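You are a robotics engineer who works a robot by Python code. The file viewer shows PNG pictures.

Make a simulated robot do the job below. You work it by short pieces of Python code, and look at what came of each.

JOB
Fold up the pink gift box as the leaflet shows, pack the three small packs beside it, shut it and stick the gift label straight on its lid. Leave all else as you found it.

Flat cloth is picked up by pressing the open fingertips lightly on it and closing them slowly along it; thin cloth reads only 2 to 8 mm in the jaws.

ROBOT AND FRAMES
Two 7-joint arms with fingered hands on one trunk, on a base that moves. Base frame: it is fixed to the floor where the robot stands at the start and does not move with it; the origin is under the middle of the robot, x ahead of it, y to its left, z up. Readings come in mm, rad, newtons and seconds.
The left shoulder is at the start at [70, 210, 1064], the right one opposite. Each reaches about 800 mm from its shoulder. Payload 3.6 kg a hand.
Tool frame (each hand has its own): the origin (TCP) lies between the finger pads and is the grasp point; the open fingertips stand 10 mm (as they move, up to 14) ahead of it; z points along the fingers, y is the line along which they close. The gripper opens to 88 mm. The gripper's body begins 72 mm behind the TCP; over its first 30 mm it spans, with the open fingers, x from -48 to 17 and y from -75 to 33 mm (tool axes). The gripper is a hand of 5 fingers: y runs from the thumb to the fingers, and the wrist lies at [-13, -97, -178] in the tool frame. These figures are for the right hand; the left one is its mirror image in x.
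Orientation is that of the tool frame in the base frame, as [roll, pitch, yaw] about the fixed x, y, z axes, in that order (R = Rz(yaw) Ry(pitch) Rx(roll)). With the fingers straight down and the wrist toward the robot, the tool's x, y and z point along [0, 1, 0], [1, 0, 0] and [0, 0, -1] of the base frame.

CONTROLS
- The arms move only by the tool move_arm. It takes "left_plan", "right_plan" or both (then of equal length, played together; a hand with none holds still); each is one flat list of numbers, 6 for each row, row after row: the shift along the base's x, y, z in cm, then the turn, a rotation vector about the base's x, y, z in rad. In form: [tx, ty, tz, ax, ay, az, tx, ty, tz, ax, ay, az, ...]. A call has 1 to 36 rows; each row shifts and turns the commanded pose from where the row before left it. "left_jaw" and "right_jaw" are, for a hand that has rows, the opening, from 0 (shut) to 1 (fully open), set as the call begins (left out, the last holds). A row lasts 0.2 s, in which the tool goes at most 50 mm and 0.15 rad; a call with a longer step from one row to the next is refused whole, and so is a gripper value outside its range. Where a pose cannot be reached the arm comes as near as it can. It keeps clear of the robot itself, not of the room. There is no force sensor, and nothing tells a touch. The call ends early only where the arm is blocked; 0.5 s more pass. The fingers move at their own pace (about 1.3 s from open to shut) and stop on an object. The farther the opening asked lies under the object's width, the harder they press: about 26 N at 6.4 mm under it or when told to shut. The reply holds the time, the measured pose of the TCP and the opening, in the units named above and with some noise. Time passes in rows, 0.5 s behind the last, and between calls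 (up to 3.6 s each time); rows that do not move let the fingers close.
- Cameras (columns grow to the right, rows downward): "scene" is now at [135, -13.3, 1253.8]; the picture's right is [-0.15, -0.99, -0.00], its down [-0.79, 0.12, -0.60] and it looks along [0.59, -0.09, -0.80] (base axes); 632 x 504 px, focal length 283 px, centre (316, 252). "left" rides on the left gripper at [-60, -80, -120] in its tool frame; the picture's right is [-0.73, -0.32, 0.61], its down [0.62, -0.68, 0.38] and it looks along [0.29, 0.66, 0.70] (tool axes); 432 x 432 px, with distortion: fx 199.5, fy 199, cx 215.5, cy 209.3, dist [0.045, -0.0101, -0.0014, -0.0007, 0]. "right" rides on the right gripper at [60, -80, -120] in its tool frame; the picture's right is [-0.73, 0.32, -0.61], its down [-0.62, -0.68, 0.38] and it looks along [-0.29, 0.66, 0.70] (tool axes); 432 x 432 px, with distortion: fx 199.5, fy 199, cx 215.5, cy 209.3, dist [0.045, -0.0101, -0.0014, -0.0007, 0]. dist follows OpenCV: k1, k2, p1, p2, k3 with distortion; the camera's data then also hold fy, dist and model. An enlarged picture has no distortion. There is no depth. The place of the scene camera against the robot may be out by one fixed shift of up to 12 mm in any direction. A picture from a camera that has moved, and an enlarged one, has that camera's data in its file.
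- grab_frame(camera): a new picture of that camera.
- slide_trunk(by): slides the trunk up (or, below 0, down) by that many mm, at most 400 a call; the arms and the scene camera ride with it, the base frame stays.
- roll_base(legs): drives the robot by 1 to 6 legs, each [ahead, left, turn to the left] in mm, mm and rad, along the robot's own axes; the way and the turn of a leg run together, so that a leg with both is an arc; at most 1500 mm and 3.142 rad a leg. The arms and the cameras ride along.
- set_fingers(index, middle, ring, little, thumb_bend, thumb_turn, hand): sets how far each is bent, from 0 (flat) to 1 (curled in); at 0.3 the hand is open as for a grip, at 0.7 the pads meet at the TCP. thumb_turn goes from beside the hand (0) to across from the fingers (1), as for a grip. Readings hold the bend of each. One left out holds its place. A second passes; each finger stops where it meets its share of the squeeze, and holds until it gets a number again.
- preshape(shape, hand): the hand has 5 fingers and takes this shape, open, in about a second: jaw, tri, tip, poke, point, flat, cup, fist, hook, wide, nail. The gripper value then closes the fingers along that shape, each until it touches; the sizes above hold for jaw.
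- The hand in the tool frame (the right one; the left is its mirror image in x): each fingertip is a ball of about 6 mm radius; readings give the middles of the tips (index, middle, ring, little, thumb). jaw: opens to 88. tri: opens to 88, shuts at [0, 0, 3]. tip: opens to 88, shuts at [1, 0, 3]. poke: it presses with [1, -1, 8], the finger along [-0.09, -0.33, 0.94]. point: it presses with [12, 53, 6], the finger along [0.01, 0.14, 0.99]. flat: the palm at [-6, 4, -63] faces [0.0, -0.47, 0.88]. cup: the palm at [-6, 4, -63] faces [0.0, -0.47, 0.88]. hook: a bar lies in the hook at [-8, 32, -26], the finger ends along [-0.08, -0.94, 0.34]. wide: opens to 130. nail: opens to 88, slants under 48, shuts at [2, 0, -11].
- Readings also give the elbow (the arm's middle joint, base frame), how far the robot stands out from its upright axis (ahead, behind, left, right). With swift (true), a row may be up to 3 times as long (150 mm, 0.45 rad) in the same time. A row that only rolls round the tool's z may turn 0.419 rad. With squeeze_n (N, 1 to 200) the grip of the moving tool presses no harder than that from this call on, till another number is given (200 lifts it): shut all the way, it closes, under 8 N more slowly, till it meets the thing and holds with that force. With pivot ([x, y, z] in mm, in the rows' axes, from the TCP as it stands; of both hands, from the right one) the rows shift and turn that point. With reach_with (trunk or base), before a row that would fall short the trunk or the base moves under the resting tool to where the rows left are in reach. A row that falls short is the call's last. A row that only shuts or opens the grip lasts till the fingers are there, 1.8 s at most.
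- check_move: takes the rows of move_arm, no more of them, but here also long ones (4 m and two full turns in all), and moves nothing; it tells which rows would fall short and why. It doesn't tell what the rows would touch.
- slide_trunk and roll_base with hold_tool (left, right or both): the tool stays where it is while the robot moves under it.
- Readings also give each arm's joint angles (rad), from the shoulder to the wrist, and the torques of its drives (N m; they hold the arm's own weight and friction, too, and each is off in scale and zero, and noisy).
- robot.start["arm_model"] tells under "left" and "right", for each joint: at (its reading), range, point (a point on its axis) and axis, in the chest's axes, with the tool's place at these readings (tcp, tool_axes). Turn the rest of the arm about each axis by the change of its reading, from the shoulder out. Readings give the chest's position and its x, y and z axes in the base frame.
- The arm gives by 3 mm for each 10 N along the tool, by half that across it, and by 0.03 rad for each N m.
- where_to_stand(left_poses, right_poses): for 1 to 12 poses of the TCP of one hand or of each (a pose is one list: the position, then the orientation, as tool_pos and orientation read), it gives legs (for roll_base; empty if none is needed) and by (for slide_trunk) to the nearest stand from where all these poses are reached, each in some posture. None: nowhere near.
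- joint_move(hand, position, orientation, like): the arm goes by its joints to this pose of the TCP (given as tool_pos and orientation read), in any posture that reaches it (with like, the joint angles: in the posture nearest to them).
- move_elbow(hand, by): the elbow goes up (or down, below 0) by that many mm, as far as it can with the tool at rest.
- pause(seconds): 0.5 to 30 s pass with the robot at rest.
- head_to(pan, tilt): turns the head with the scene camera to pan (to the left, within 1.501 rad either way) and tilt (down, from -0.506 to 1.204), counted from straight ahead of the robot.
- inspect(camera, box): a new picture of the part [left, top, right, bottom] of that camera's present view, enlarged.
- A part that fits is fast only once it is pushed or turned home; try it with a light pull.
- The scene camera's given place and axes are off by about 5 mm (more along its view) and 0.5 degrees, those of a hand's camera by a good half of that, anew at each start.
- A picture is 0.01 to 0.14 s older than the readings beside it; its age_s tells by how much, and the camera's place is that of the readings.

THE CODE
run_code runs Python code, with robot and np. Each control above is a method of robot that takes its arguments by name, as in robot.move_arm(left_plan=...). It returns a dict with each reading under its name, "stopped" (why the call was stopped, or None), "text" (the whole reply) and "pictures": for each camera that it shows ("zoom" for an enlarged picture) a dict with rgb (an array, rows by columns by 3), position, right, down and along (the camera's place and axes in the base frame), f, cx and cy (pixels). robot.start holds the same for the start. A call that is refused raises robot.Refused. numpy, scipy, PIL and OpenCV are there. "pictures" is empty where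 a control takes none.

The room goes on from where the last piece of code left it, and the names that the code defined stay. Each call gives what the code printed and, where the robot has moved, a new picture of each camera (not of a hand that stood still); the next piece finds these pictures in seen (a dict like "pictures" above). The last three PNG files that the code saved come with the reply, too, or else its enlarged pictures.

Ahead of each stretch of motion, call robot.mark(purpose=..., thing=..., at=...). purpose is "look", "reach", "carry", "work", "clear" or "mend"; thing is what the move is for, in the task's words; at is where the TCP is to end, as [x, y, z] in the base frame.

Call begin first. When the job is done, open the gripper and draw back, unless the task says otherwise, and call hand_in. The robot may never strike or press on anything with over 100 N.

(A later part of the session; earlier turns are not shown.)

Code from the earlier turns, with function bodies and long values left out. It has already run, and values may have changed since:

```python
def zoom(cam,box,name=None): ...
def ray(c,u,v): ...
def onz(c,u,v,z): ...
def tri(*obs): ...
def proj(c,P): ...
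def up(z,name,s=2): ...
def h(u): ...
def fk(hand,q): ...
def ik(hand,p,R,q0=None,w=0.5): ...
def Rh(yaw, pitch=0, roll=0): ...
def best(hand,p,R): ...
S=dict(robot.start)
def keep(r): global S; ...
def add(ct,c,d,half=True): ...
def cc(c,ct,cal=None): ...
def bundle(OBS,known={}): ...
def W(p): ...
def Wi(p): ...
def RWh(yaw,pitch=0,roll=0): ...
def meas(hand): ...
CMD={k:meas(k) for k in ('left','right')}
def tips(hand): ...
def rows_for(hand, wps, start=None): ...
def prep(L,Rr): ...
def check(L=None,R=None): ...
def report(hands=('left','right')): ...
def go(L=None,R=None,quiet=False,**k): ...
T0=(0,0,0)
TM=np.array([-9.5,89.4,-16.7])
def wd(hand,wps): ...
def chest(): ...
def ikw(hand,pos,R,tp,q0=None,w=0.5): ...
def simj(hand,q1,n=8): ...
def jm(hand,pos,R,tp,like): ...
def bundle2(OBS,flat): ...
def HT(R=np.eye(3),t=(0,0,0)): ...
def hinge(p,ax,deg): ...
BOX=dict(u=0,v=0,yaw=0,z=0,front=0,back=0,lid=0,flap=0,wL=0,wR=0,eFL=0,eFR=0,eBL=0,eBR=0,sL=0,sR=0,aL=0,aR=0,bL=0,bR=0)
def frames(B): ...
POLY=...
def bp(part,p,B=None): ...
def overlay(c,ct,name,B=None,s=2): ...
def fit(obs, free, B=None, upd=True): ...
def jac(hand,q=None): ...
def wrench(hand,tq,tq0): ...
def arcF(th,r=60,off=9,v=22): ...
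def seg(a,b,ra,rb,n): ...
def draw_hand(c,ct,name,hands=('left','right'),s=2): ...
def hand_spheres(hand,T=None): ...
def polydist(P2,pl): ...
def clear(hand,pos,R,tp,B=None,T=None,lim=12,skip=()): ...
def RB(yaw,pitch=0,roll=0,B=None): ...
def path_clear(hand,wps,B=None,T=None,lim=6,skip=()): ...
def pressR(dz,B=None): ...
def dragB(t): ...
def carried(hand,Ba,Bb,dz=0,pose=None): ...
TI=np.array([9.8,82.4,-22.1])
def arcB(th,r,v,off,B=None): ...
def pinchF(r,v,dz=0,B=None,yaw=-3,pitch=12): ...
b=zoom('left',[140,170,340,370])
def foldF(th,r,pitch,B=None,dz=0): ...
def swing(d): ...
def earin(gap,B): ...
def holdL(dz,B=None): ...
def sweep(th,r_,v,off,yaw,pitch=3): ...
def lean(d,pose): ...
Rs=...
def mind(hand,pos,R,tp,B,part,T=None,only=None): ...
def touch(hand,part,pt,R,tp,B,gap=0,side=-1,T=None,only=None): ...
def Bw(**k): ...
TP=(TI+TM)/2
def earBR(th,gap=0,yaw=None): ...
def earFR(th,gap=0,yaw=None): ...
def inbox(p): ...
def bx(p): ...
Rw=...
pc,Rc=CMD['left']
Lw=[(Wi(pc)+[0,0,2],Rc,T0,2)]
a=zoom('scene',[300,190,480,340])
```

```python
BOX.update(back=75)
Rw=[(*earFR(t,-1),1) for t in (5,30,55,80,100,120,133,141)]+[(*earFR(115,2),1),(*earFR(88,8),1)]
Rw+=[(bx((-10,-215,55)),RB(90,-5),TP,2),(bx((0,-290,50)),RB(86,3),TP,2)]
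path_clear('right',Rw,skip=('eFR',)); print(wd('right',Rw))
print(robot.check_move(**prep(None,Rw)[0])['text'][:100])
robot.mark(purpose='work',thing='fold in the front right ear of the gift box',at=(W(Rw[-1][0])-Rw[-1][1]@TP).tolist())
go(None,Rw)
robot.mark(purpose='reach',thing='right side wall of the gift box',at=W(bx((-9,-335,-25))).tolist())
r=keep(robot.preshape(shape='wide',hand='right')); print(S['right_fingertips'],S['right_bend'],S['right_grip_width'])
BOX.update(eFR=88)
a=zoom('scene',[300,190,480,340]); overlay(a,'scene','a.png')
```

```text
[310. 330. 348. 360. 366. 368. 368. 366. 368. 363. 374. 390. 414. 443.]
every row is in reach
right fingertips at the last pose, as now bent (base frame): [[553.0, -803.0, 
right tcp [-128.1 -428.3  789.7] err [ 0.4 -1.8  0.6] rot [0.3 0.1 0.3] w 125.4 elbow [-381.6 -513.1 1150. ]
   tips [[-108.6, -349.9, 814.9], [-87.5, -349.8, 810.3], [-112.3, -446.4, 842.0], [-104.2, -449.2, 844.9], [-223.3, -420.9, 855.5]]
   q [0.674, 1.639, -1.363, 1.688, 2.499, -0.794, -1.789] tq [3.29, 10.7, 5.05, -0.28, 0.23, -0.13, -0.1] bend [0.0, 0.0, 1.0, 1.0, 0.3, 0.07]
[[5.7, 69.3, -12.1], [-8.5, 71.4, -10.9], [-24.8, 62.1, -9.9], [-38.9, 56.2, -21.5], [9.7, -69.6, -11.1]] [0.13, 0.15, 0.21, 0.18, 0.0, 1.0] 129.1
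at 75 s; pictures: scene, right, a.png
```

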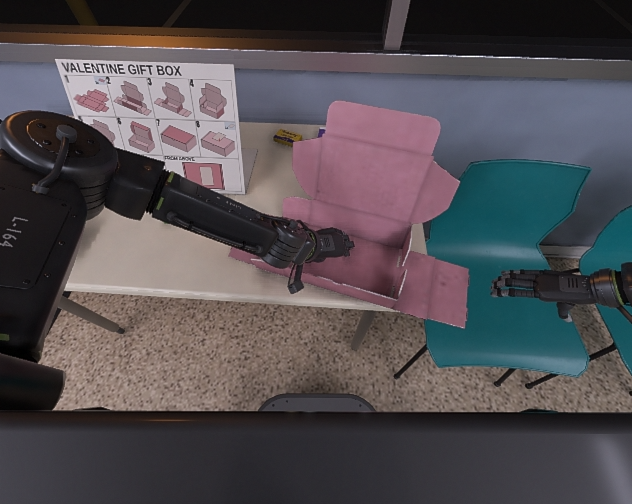

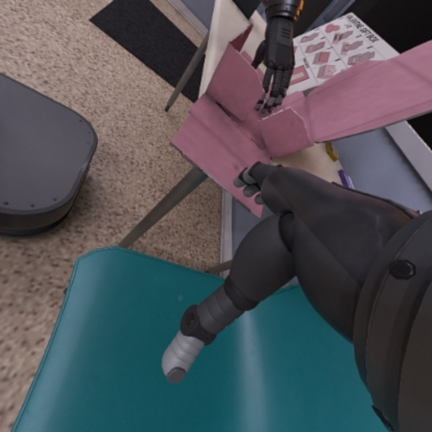

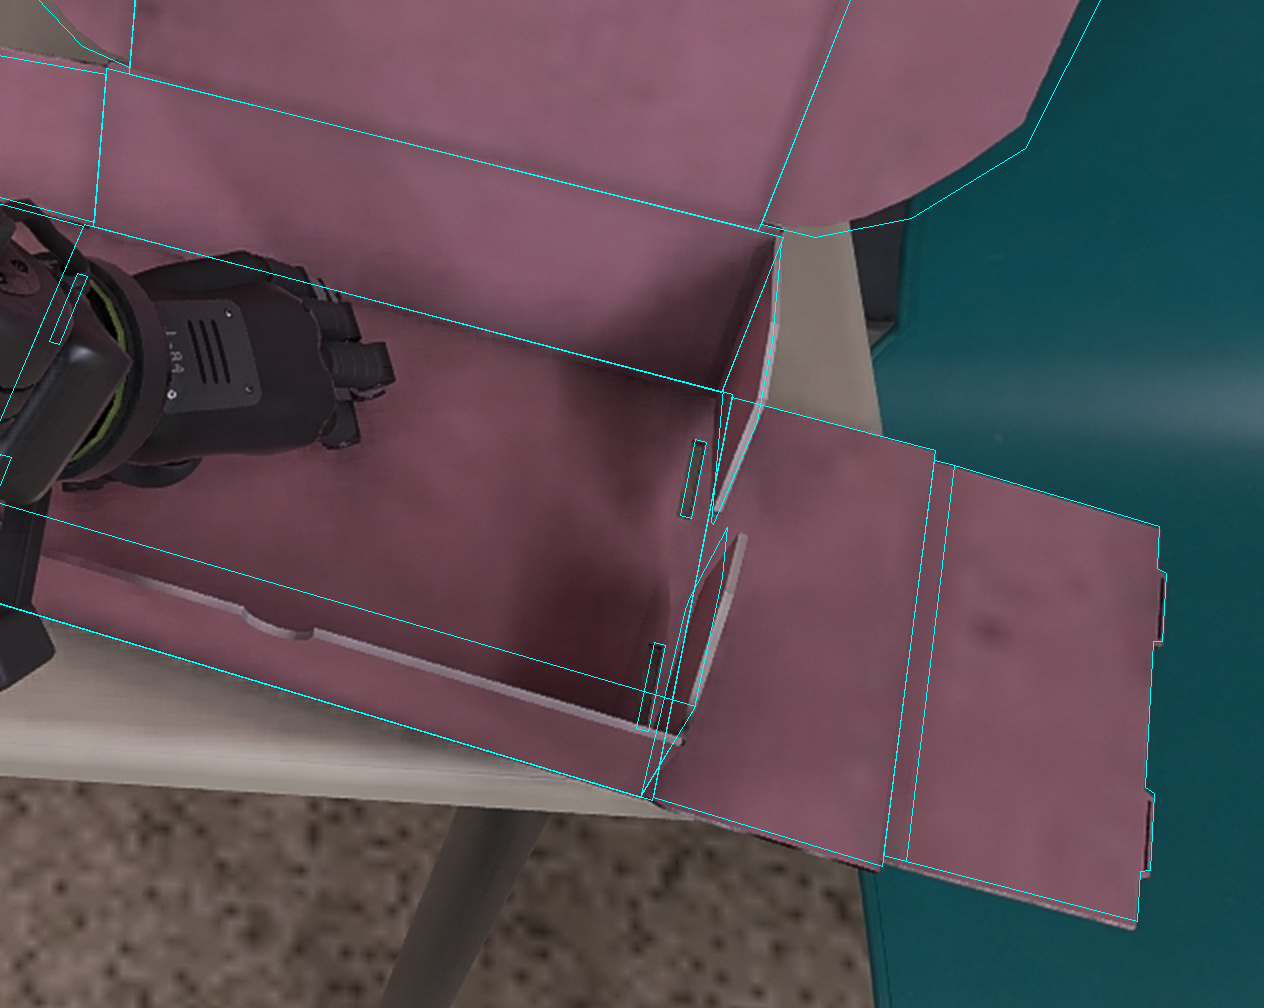

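```python
BOX.update(front=82,eFR=86,eBR=89,back=74)
TWD=np.array(S['right_fingertips']); TW=(TWD[0]+TWD[1])/2
def sideR(s,ab,pitch,gap=0,r=-258,T=None,tp=None,yaw=88):
    return touch('right','bR',(-2,r),RB(yaw,pitch),TW if tp is None else tp,Bw(sR=s,aR=ab/2,bR=ab/2),gap,T=T,only=['f0','f1','f2','f3'])
plan=[(0,0,12),(12,0,12),(28,0,12),(45,0,10),(62,0,8),(78,0,5),(90,3,3),(91,25,2),(91,48,0),(91,70,0)]
for p_ in plan:
    w=sideR(*p_); print(p_,inbox(w[0]),clear('right',*w,Bw(sR=p_[0],aR=p_[1]/2,bR=p_[1]/2),lim=8),np.round(ikw('right',*w)[1:3],2).tolist(),wd('right',[(*w,1)]))
print(Wi(meas('right')[0]+meas('right')[1]@TW), inbox(Wi(meas('right')[0]+meas('right')[1]@TW)))
```

```text
(0, 0, 12) [  -2.  -258.   -41.5] {'bR:f1': -0.1, 'bR:f2': 6.1, 'bR:f0': 7.1} [0.02, 0.34] [491.]
(12, 0, 12) [  -2.  -261.4   -2.1] {'bR:f1': -0.0, 'bR:f2': 6.7, 'bR:f0': 5.4} [0.01, 0.42] [470.]
(28, 0, 12) [  -2.  -252.9   42.8] {'bR:f1': -0.2, 'bR:f2': 7.7, 'bR:f0': 5.3} [0.01, 0.31] [442.]
(45, 0, 10) [  -2.  -231.3   82. ] {'bR:f1': -0.2, 'bR:f0': 4.4} [0.0, 0.38] [410.]
(62, 0, 8) [  -2.  -198.7  111.8] {'bR:f1': -0.4, 'bR:f0': 4.4} [0.0, 0.55] [381.]
(78, 0, 5) [  -2.  -161.5  128.6] {'bR:f1': -0.0, 'bR:f0': 1.4} [0.0, 0.46] [359.]
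(90, 3, 3) [  -2.  -131.   133.9] {'bR:f1': -0.2, 'bR:f0': 1.6} [0.0, 0.41] [348.]
(91, 25, 2) [  -2.  -106.5  132. ] {'bR:f1': -0.3, 'bR:f2': 8.0, 'bR:f0': 1.7} [0.0, 0.4] [344.]
(91, 48, 0) [ -2.  -85.8 121.4] {'bR:f1': -0.3, 'bR:f2': 5.4, 'bR:f0': 1.7} [0.0, 0.4] [344.]
(91, 70, 0) [ -2.  -71.2 104.7] {'bR:f1': -0.1, 'bR:f2': 2.1, 'bR:f0': 1.5} [0.0, 0.42] [350.]
[-101.  -364.4  804.8] [   1.1 -307.    41.8]
at 75 s; pictures: none, as the robot has not moved
```

```python
Ra=[(bx((-2,-296,0)),RB(88,10),TW,1),(bx((-2,-282,-42)),RB(88,12),TW,1),(*sideR(0,0,12,4,-254),1)]
Rs=[(*sideR(s_,ab,p_,0,-254),1) for s_,ab,p_ in [(5,0,12),(14,0,12),(28,0,12),(45,0,10),(62,0,8),(77,0,5),(88,3,3),(91,20,2),(91,42,0),(91,62,0)]]
path_clear('right',Ra)
print(robot.check_move(**prep(None,Ra+Rs)[0])['text'][:100])
robot.mark(purpose='work',thing='fold up the right side wall of the gift box',at=(W(Rs[-1][0])-Rs[-1][1]@TW).tolist())
go(None,Ra+Rs)
BOX.update(sR=91,aR=31,bR=31,eFR=90,eBR=90)
a=zoom('scene',[300,190,480,340]); overlay(a,'scene','a.png')
overlay(seen['right'],'right','b.png')
b=robot.grab_frame(camera='left')['pictures']['left']; overlay(b,'left','c.png')
```

```text
right 3 {'bR:f1': 3.5}
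TOO LONG right 50.95850546376832 0.12705592171094302
every row is in reach
right fingertips at the last pose, as now bent (base frame): [[580.0, -590.0, 
TOO LONG right 50.95850546376832 0.12705592171094302
Traceback (most recent call last):
  File "code61", line 7, in <module>
    go(None,Ra+Rs)
    ~~^^^^^^^^^^^^
  File "code14", line 39, in go
    kw,ends,n=prep(L,R); r=keep(robot.move_arm(**kw,**k)); CMD.update(ends)
                                ~~~~~~~~~~~~~~^^^^^^^^^^
Refused: row 1 steps farther than a row can; nothing moved
at 77 s; pictures: scene
```

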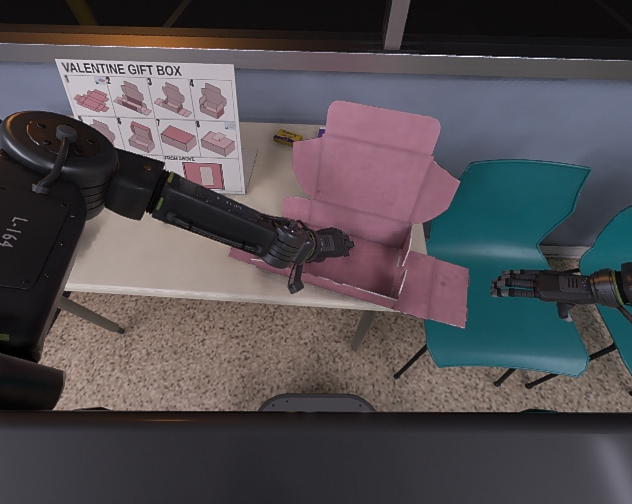

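```python
_rows0=rows_for
def rows_for(hand,wps,start=None):
    st=start or CMD[hand]; out=[];poses=[]
    for pos,R1,tp,n in wps:
        while True:
            o,ps=_rows0(hand,[(pos,R1,tp,n)],st)
            if np.linalg.norm(o[:,:3],axis=1).max()<4.9 and np.linalg.norm(o[:,3:],axis=1).max()<0.147: break
            n+=1
        out+=list(o);poses+=ps;st=ps[-1]
    return np.array(out),poses
go(None,Ra+Rs)
BOX.update(sR=91,aR=31,bR=31,eFR=90,eBR=90)
a=zoom('scene',[300,190,480,340]); overlay(a,'scene','a.png')
overlay(seen['right'],'right','b.png') if False else None
b=robot.grab_frame(camera='right')['pictures']['right']; overlay(b,'right','b.png')
b=robot.grab_frame(camera='left')['pictures']['left']; overlay(b,'left','c.png')
```

```text
right tcp [ -58.2 -211.   863.9] err [0.6 1.5 2.8] rot [ 0.3 -0.  -0.2] w 130.0 elbow [-301.1 -493.2 1085.6]
   tips [[-39.6, -144.1, 876.4], [-25.5, -147.0, 875.2], [-12.2, -152.9, 877.8], [-0.0, -163.2, 896.4], [-82.3, -277.6, 876.7]]
   q [0.836, 1.288, -1.126, 2.115, 1.595, -0.864, -0.552] tq [6.09, 4.3, 5.35, 2.17, 0.23, 0.49, -0.07] bend [0.13, 0.15, 0.12, 0.0, 0.0, 1.0]
at 85 s; pictures: scene, right, a.png, b.png, c.png
```

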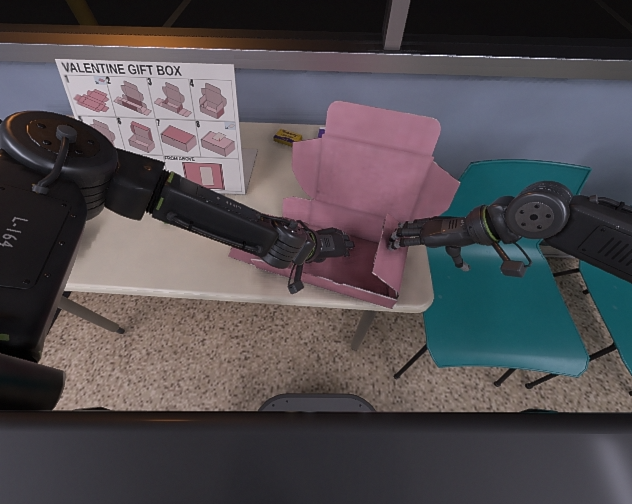

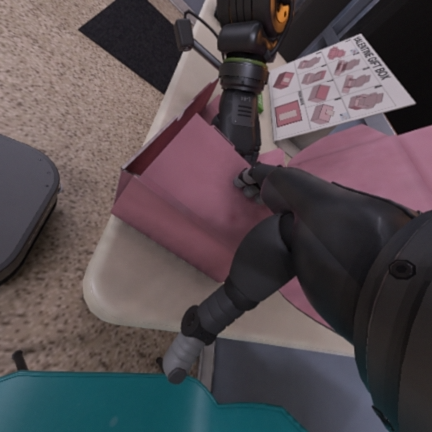

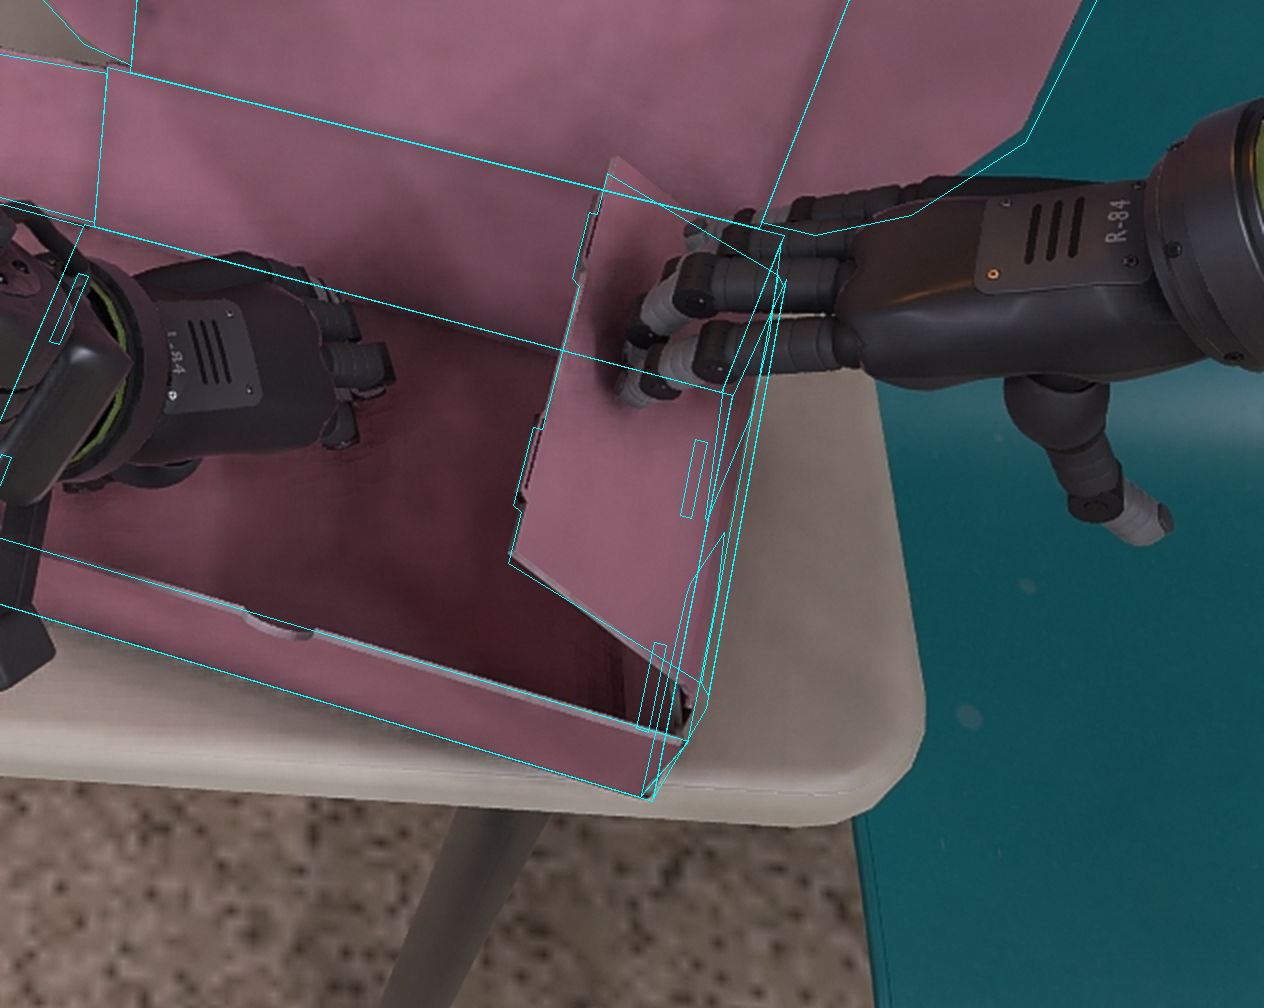

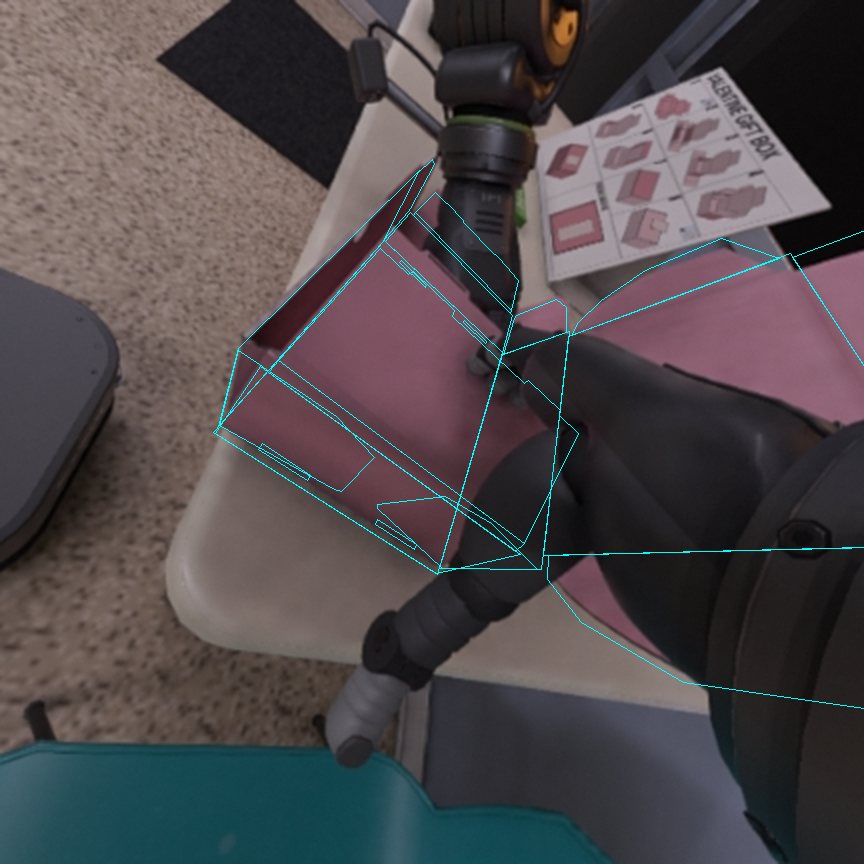

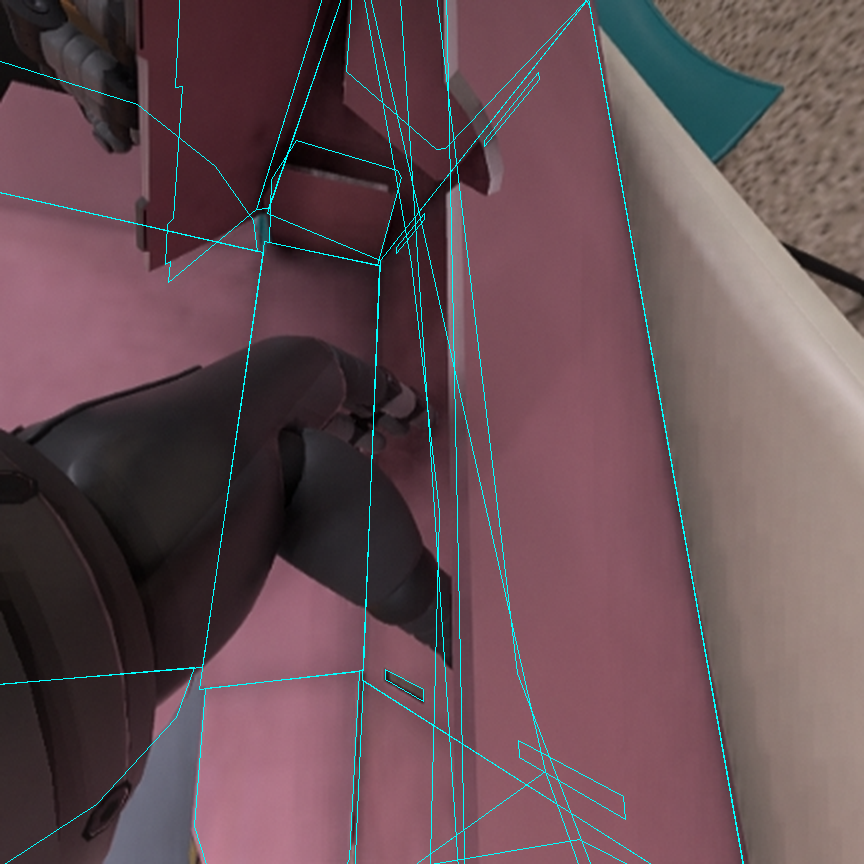

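```python
Rs=[(*sideR(s_,ab,p_,0,-254),1) for s_,ab,p_ in [(93,75,-1),(93,90,-3),(92,104,-5),(91,117,-7),(90,128,-8)]]
for w,(s_,ab) in zip(Rs,[(93,75),(93,90),(92,104),(91,117),(90,128)]): print(inbox(w[0]),clear('right',*w[:3],Bw(sR=s_,aR=ab/2,bR=ab/2),lim=8))
robot.mark(purpose='work',thing='roll over the right side wall of the gift box',at=(W(Rs[-1][0])-Rs[-1][1]@TW).tolist())
go(None,Rs)
BOX.update(sR=90,aR=64,bR=64)
a=zoom('scene',[300,190,480,340]); overlay(a,'scene','a.png')
b=robot.grab_frame(camera='right')['pictures']['right']; overlay(b,'right','b.png')
b=robot.grab_frame(camera='left')['pictures']['left']; overlay(b,'left','c.png')
```

```text
[ -2.  -69.2  97.4] {'bR:f1': -0.1, 'bR:f2': 2.9, 'bR:f0': 1.5}
[ -2.  -65.1  83.5] {'bR:f1': -0.4, 'bR:f2': 2.3, 'bR:f0': 0.8}
[ -2.  -65.8  71.4] {'bR:f1': -0.3, 'bR:f2': 2.1, 'bR:f0': 0.7}
[ -2.  -68.8  60.5] {'bR:f1': -0.1, 'bR:f2': 1.9, 'bR:f0': 0.5}
[ -2.  -73.6  51.5] {'bR:f1': -0.4, 'bR:f2': 1.1, 'bR:f0': -0.2}
right tcp [ -56.8 -203.8  827.8] err [ 0.5  4.1 14.9] rot [ 4.1 -2.4 -0.2] w 130.0 elbow [-284.8 -485.8 1064.4]
   tips [[-35.6, -130.9, 839.4], [-21.0, -133.2, 840.1], [-10.1, -141.5, 839.5], [1.6, -154.1, 856.7], [-80.9, -269.4, 845.1]]
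   q [0.806, 1.199, -1.171, 2.066, 1.44, -0.873, -0.485] tq [-3.17, 5.27, -4.1, -2.26, -1.51, -3.07, -0.18] bend [0.08, 0.09, 0.09, 0.0, 0.0, 1.0]
at 89 s; pictures: scene, right, a.png, b.png, c.png
```

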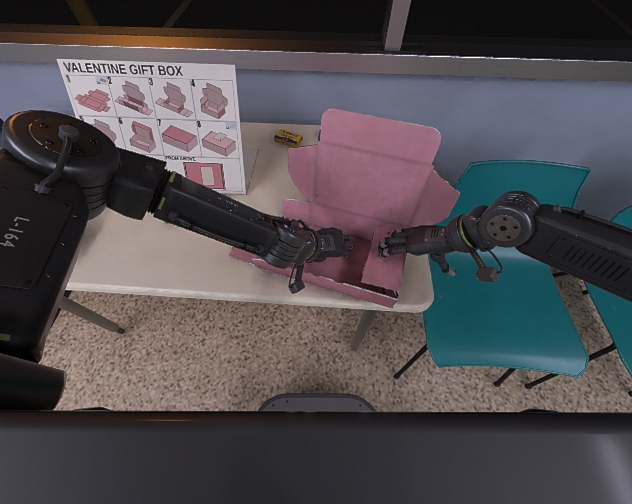

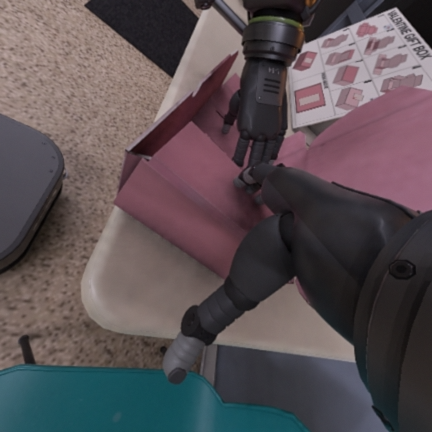

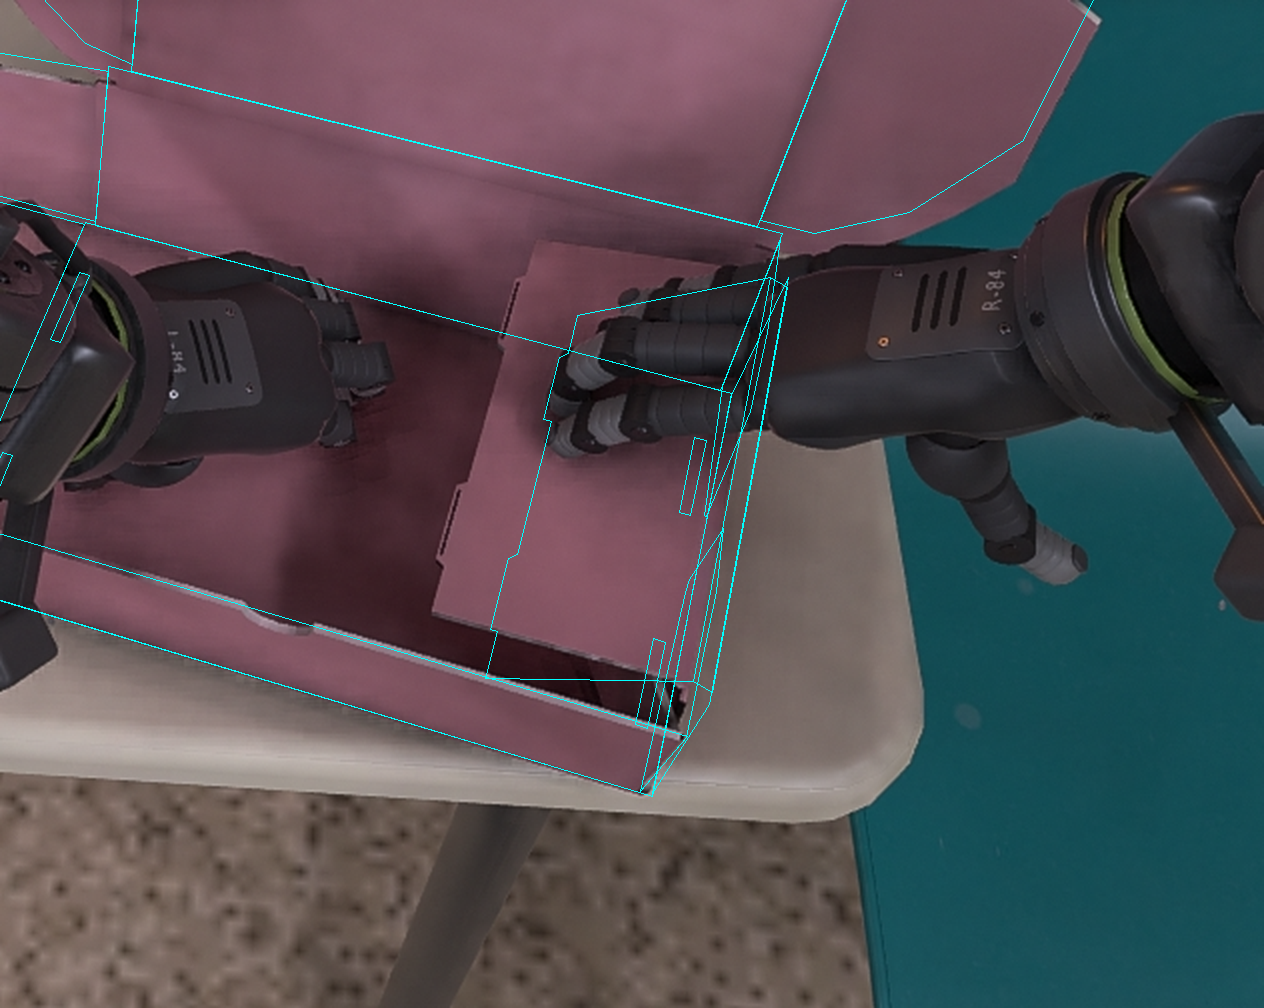

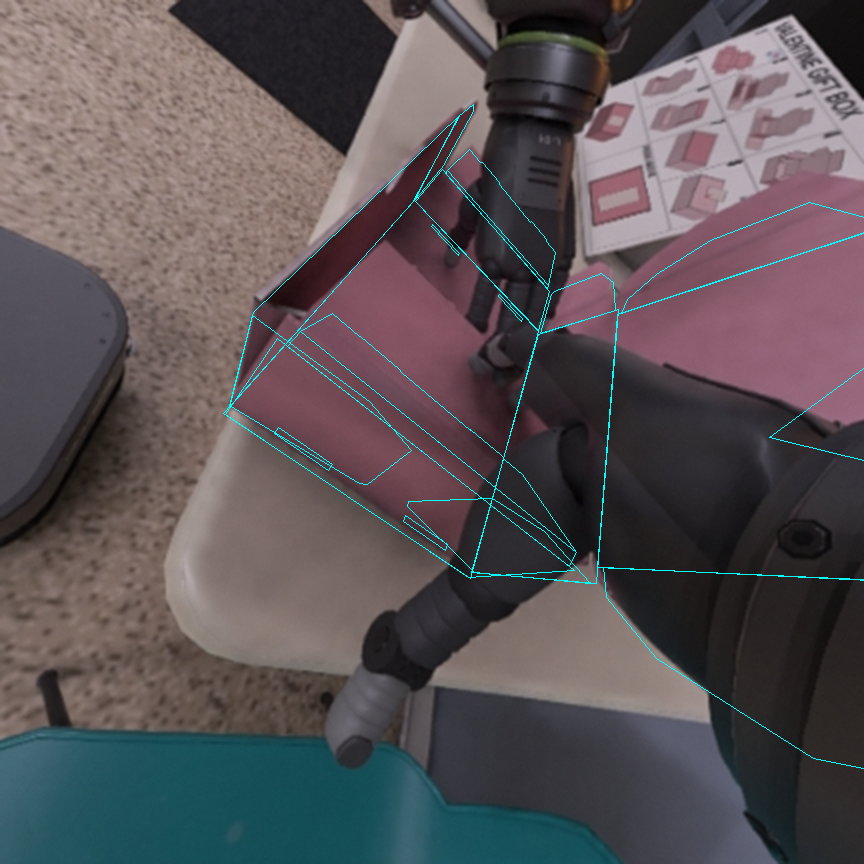

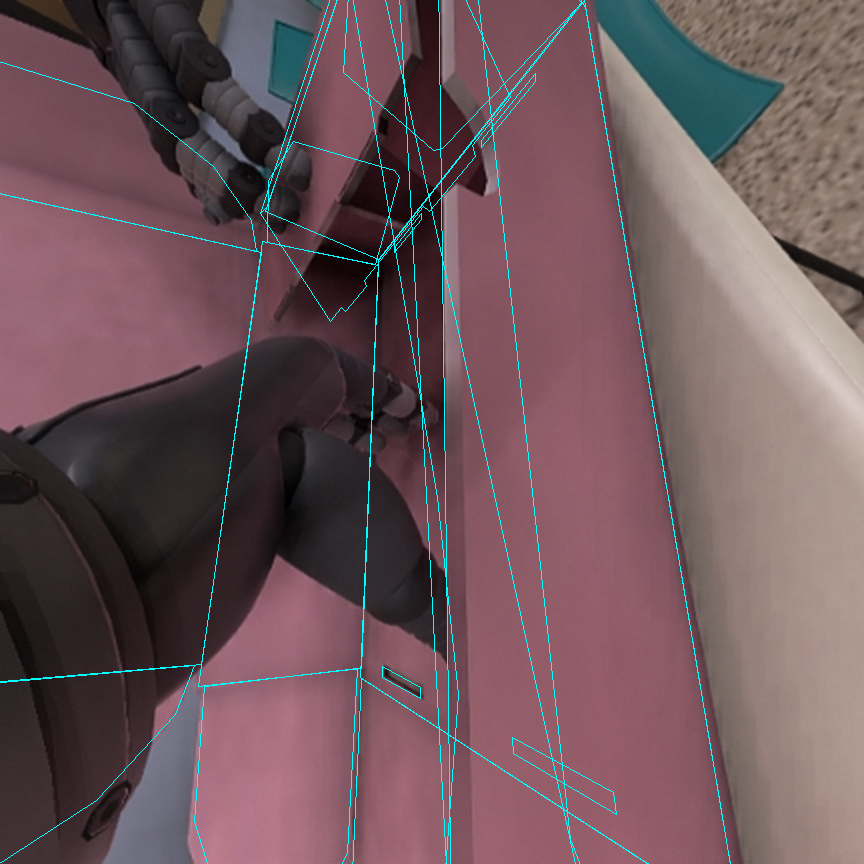

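```python
b=zoom('left',[120,0,300,180]); up(b,'a.png')
a2=zoom('scene',[350,255,420,311]); up(a2,'b.png')
c_=zoom('right',[90,110,230,250]); up(c_,'c.png')
fit([(a,'scene','bR',(73,-274,-2.5),(540,241)),(a,'scene','bR',(-73,-274,-2.5),(433,610)),(a,'scene','front',(-152,-120.5,-1.2),(681,735)),(a,'scene','back',(153,120.5),(100,83))],['sR','aR','front','back'])
```

```text
{'sR': 96.8, 'aR': 29.5, 'front': 82.9, 'back': 82.5} res mm [-0.9 -0.1  1.   0.1  1.9  0.4 -0.4 -0.2]
at 92 s; pictures: a.png, b.png, c.png
```

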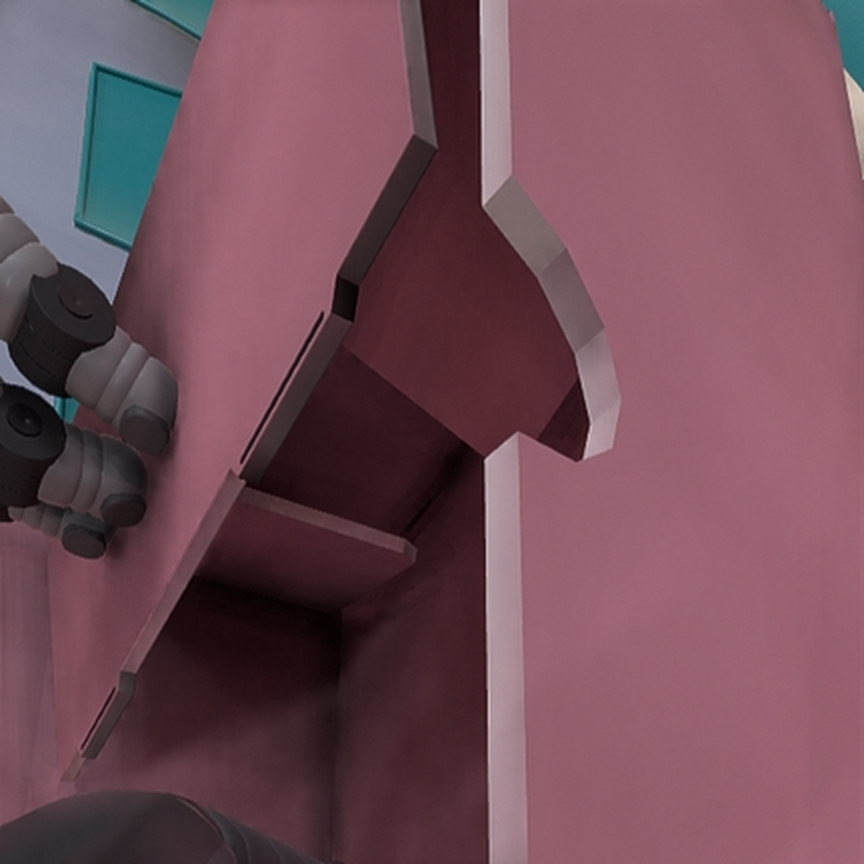

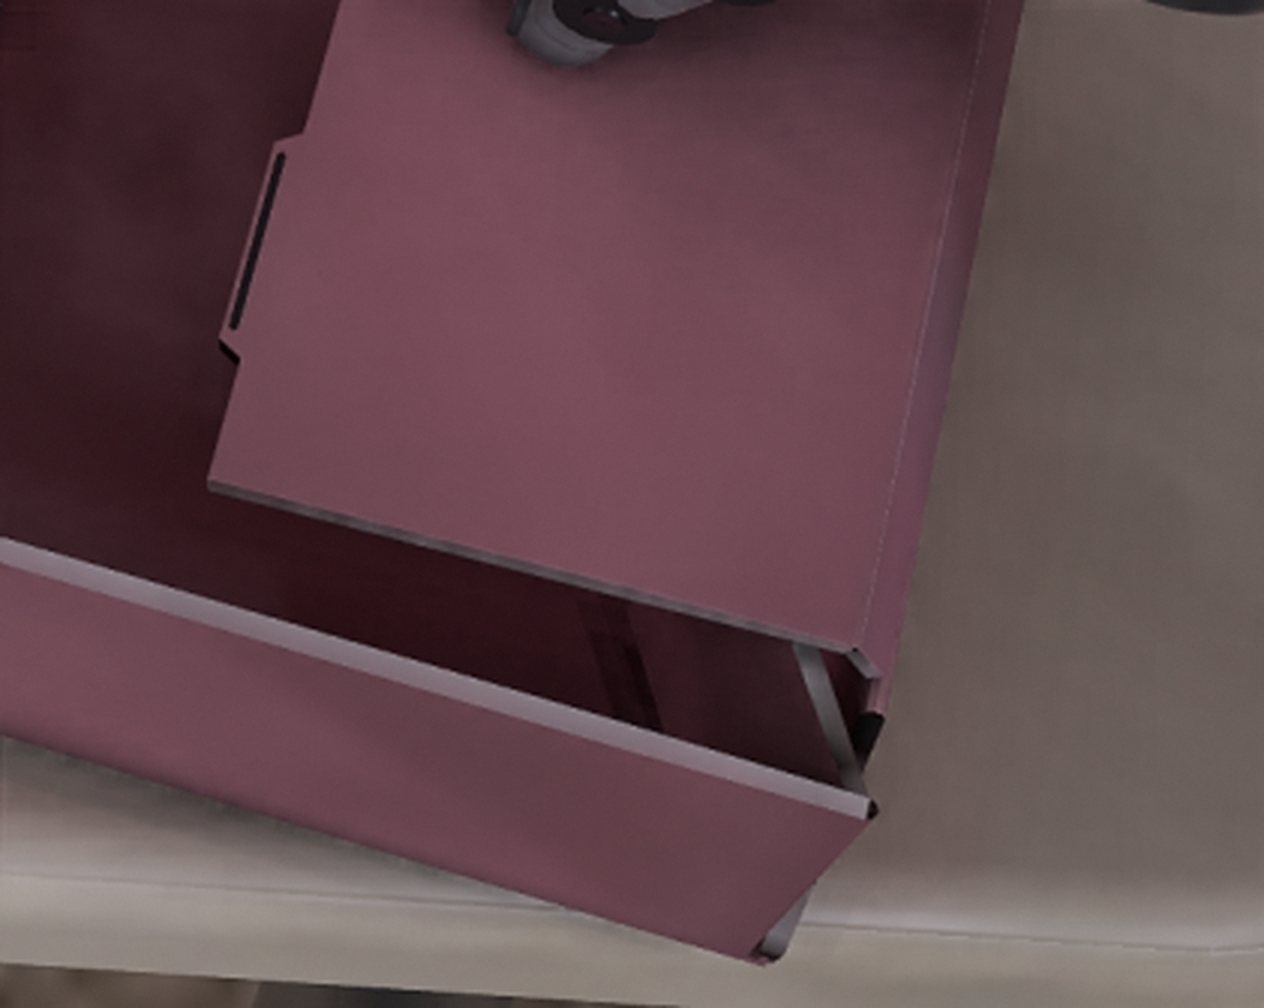

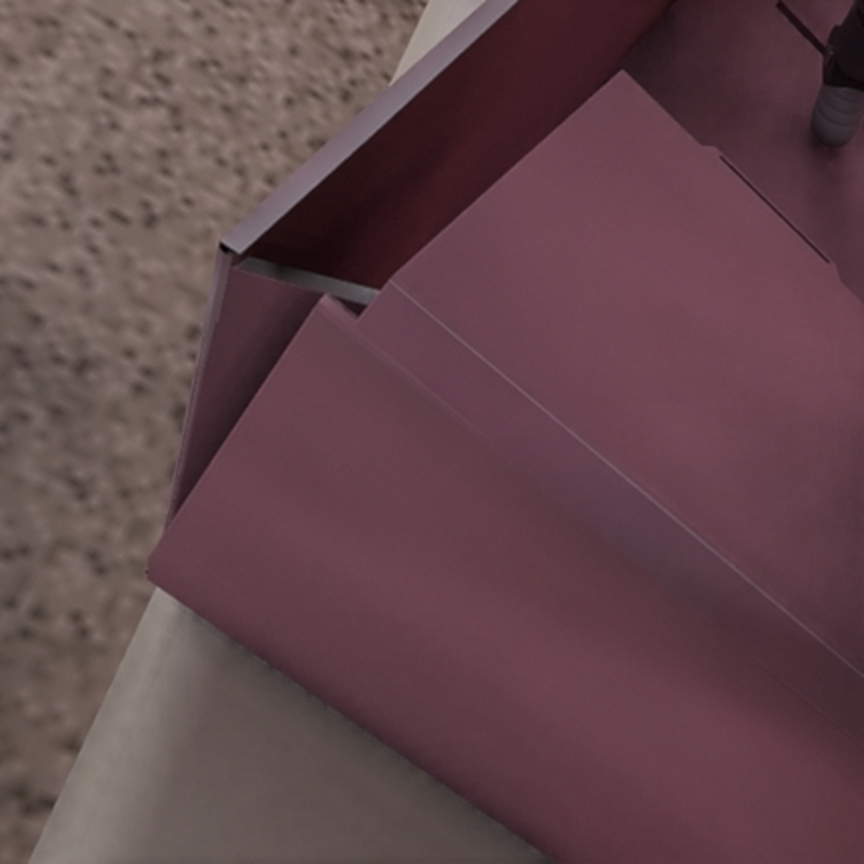

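```python
BOX.update(aR=44,bR=44,eFR=122,eBR=108)
fit([(a,'scene','bR',(73,-274,-3),(540,241)),(a2,'scene','bR',(-73,-274,-3),(208,480)),(a2,'scene','bR',(-76,-204,-3),(856,648)),(a2,'scene','sR',(-80,-197,-3),(886,716)),(c_,'right','sR',(-80,-197,-3),(325,296)),(c_,'right','bR',(-76,-204,-3),(392,278)),(c_,'right','bR',(-73,-274,-3),(625,70))],['sR','aR','bR'])
overlay(a2,'scene','a.png'); overlay(c_,'right','b.png')
pm,Rm=meas('right'); Tn=np.array(S['right_fingertips']); F=frames(BOX)['bR']
for i in range(4): print((Wi(pm+Rm@Tn[i])-F[:3,3])@F[:3,:3])
TWD=np.array([[5.7,69.3,-12.1],[-8.5,71.4,-10.9],[-24.8,66,-9.9],[-38.9,66,-27],[9.7,-69.6,-11.1]])
g=(Wi(pm+Rm@((Tn[0]+Tn[1])/2))-F[:3,3])@F[:3,:3]; print(g,inbox(Wi(pm+Rm@((Tn[0]+Tn[1])/2))))
def stick(s_,ab,pitch=-4,g_=None,dn=0):
    g_=g if g_ is None else g_
    return (bp('bR',(g_[0],g_[1],g_[2]+dn),Bw(sR=s_,aR=ab/2,bR=ab/2)),RB(88,pitch),TW)
for s_,ab in ((96,88),(90,80),(85,72),(88,90),(89,110)): print(s_,ab,inbox(stick(s_,ab)[0]))
```

```text
{'sR': 98.8, 'aR': -0.0, 'bR': 90.8} res mm [-0.2 -1.4  1.  -2.3 -0.4 -3.4 -2.2 -2.  -0.8  4.3  1.1  1.3 -0.4  2.3]
[  -9.1 -251.1   -5.8]
[   5.5 -253.4   -6.9]
[  18.4 -249.1   -5.6]
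[  33.4 -237.9  -21.1]
[  -1.8 -252.2   -6.3] [ -1.8 -63.7  76.7]
96 88 [ -1.8 -63.   79.6]
90 80 [ -1.8 -73.6  92.5]
85 72 [ -1.8 -85.3 102.9]
88 90 [ -1.8 -74.3  85.6]
89 110 [ -1.8 -72.4  66.9]
at 92 s; pictures: a.png, b.png
```

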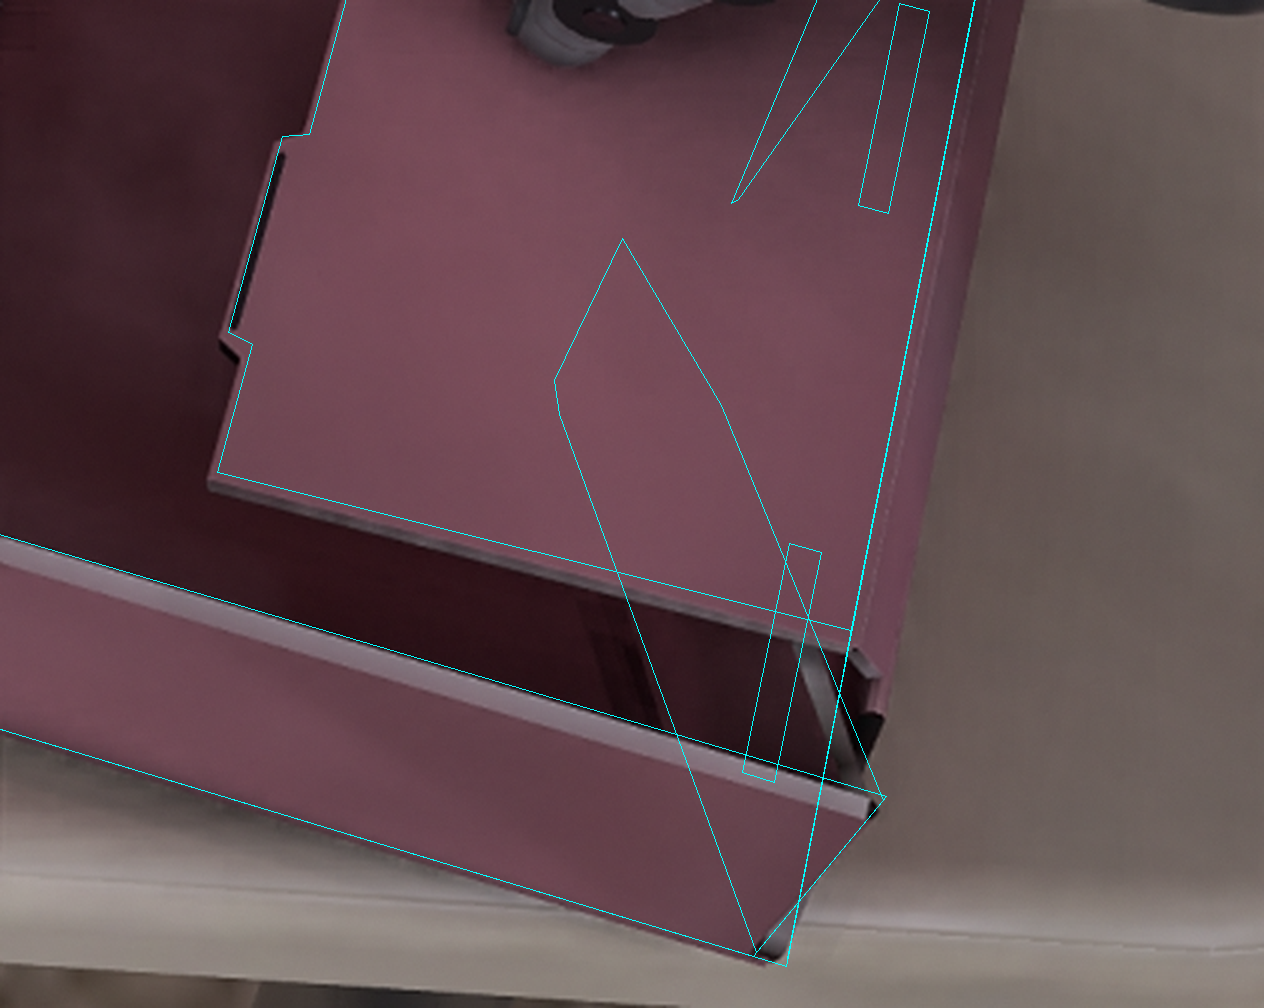

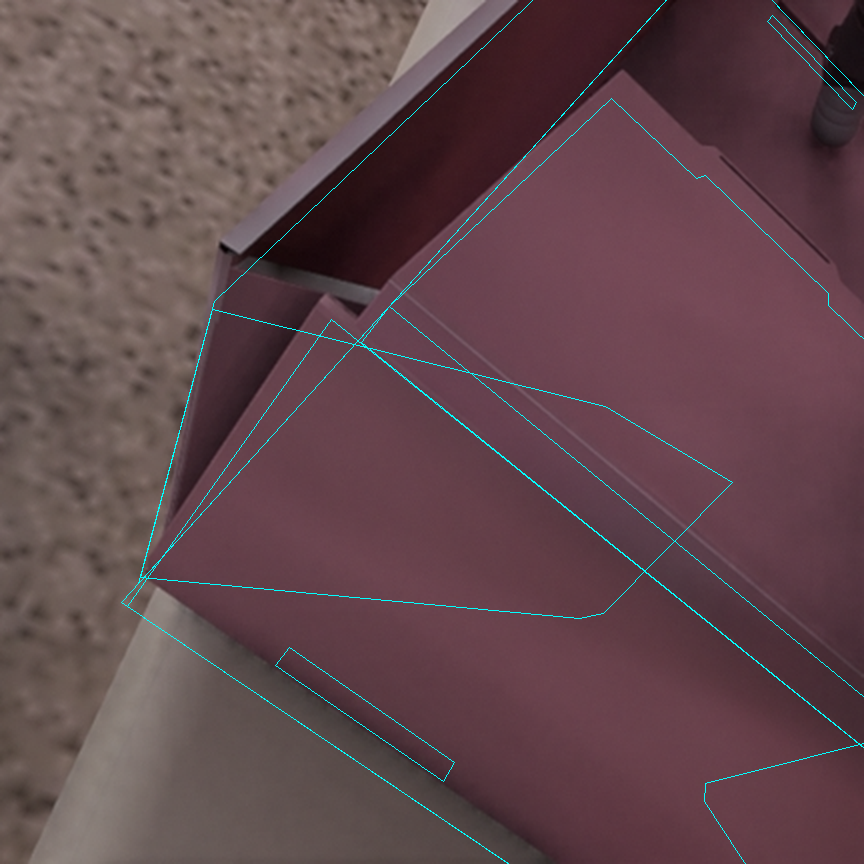

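```python
BOX.update(sR=97,aR=44,bR=44)
F=frames(BOX)['bR']; g=(Wi(pm+Rm@((Tn[0]+Tn[1])/2))-F[:3,3])@F[:3,:3]; print(g); g[2]=-7
Rs=[(*stick(97,87,-5),2),(*stick(92,78),1),(*stick(87,72),1),(*stick(84,70),1)]
print([inbox(w[0]) for w in Rs])
robot.mark(purpose='mend',thing='right side wall of the gift box: let the ears spring back',at=(W(Rs[-1][0])-Rs[-1][1]@TW).tolist())
go(None,Rs)
BOX.update(sR=84,aR=35,bR=35,eFR=88,eBR=89)
def looks():
    global a2,b,c_
    a2=zoom('scene',[345,215,435,310]); overlay(a2,'scene','a.png')
    b=zoom('left',[120,0,300,180]); up(b,'b.png')
    c_=zoom('right',[70,100,250,280]); up(c_,'c.png')
looks()
```

```text
[  -1.8 -250.4   -4.4]
[array([ -1.8, -63.5,  80.2]), array([ -1.8, -72.9,  92.7]), array([ -1.8, -83.7, 101.4]), array([ -1.8, -90.1, 104.8])]
right tcp [ -62.9 -222.2  861.8] err [-0.8  1.2  0.5] rot [ 0.2 -0.   0.2] w 129.8 elbow [-300.3 -496.1 1087.9]
   tips [[-43.9, -154.2, 868.5], [-30.0, -158.6, 868.2], [-17.2, -161.9, 870.6], [-4.4, -172.0, 889.6], [-86.2, -287.9, 879.6]]
   q [0.843, 1.29, -1.117, 2.122, 1.557, -0.937, -0.525] tq [6.74, 6.17, 5.75, 1.19, 0.1, 0.35, -0.1] bend [0.13, 0.15, 0.12, 0.0, 0.0, 1.0]
at 97 s; pictures: scene, right, a.png, b.png, c.png
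```

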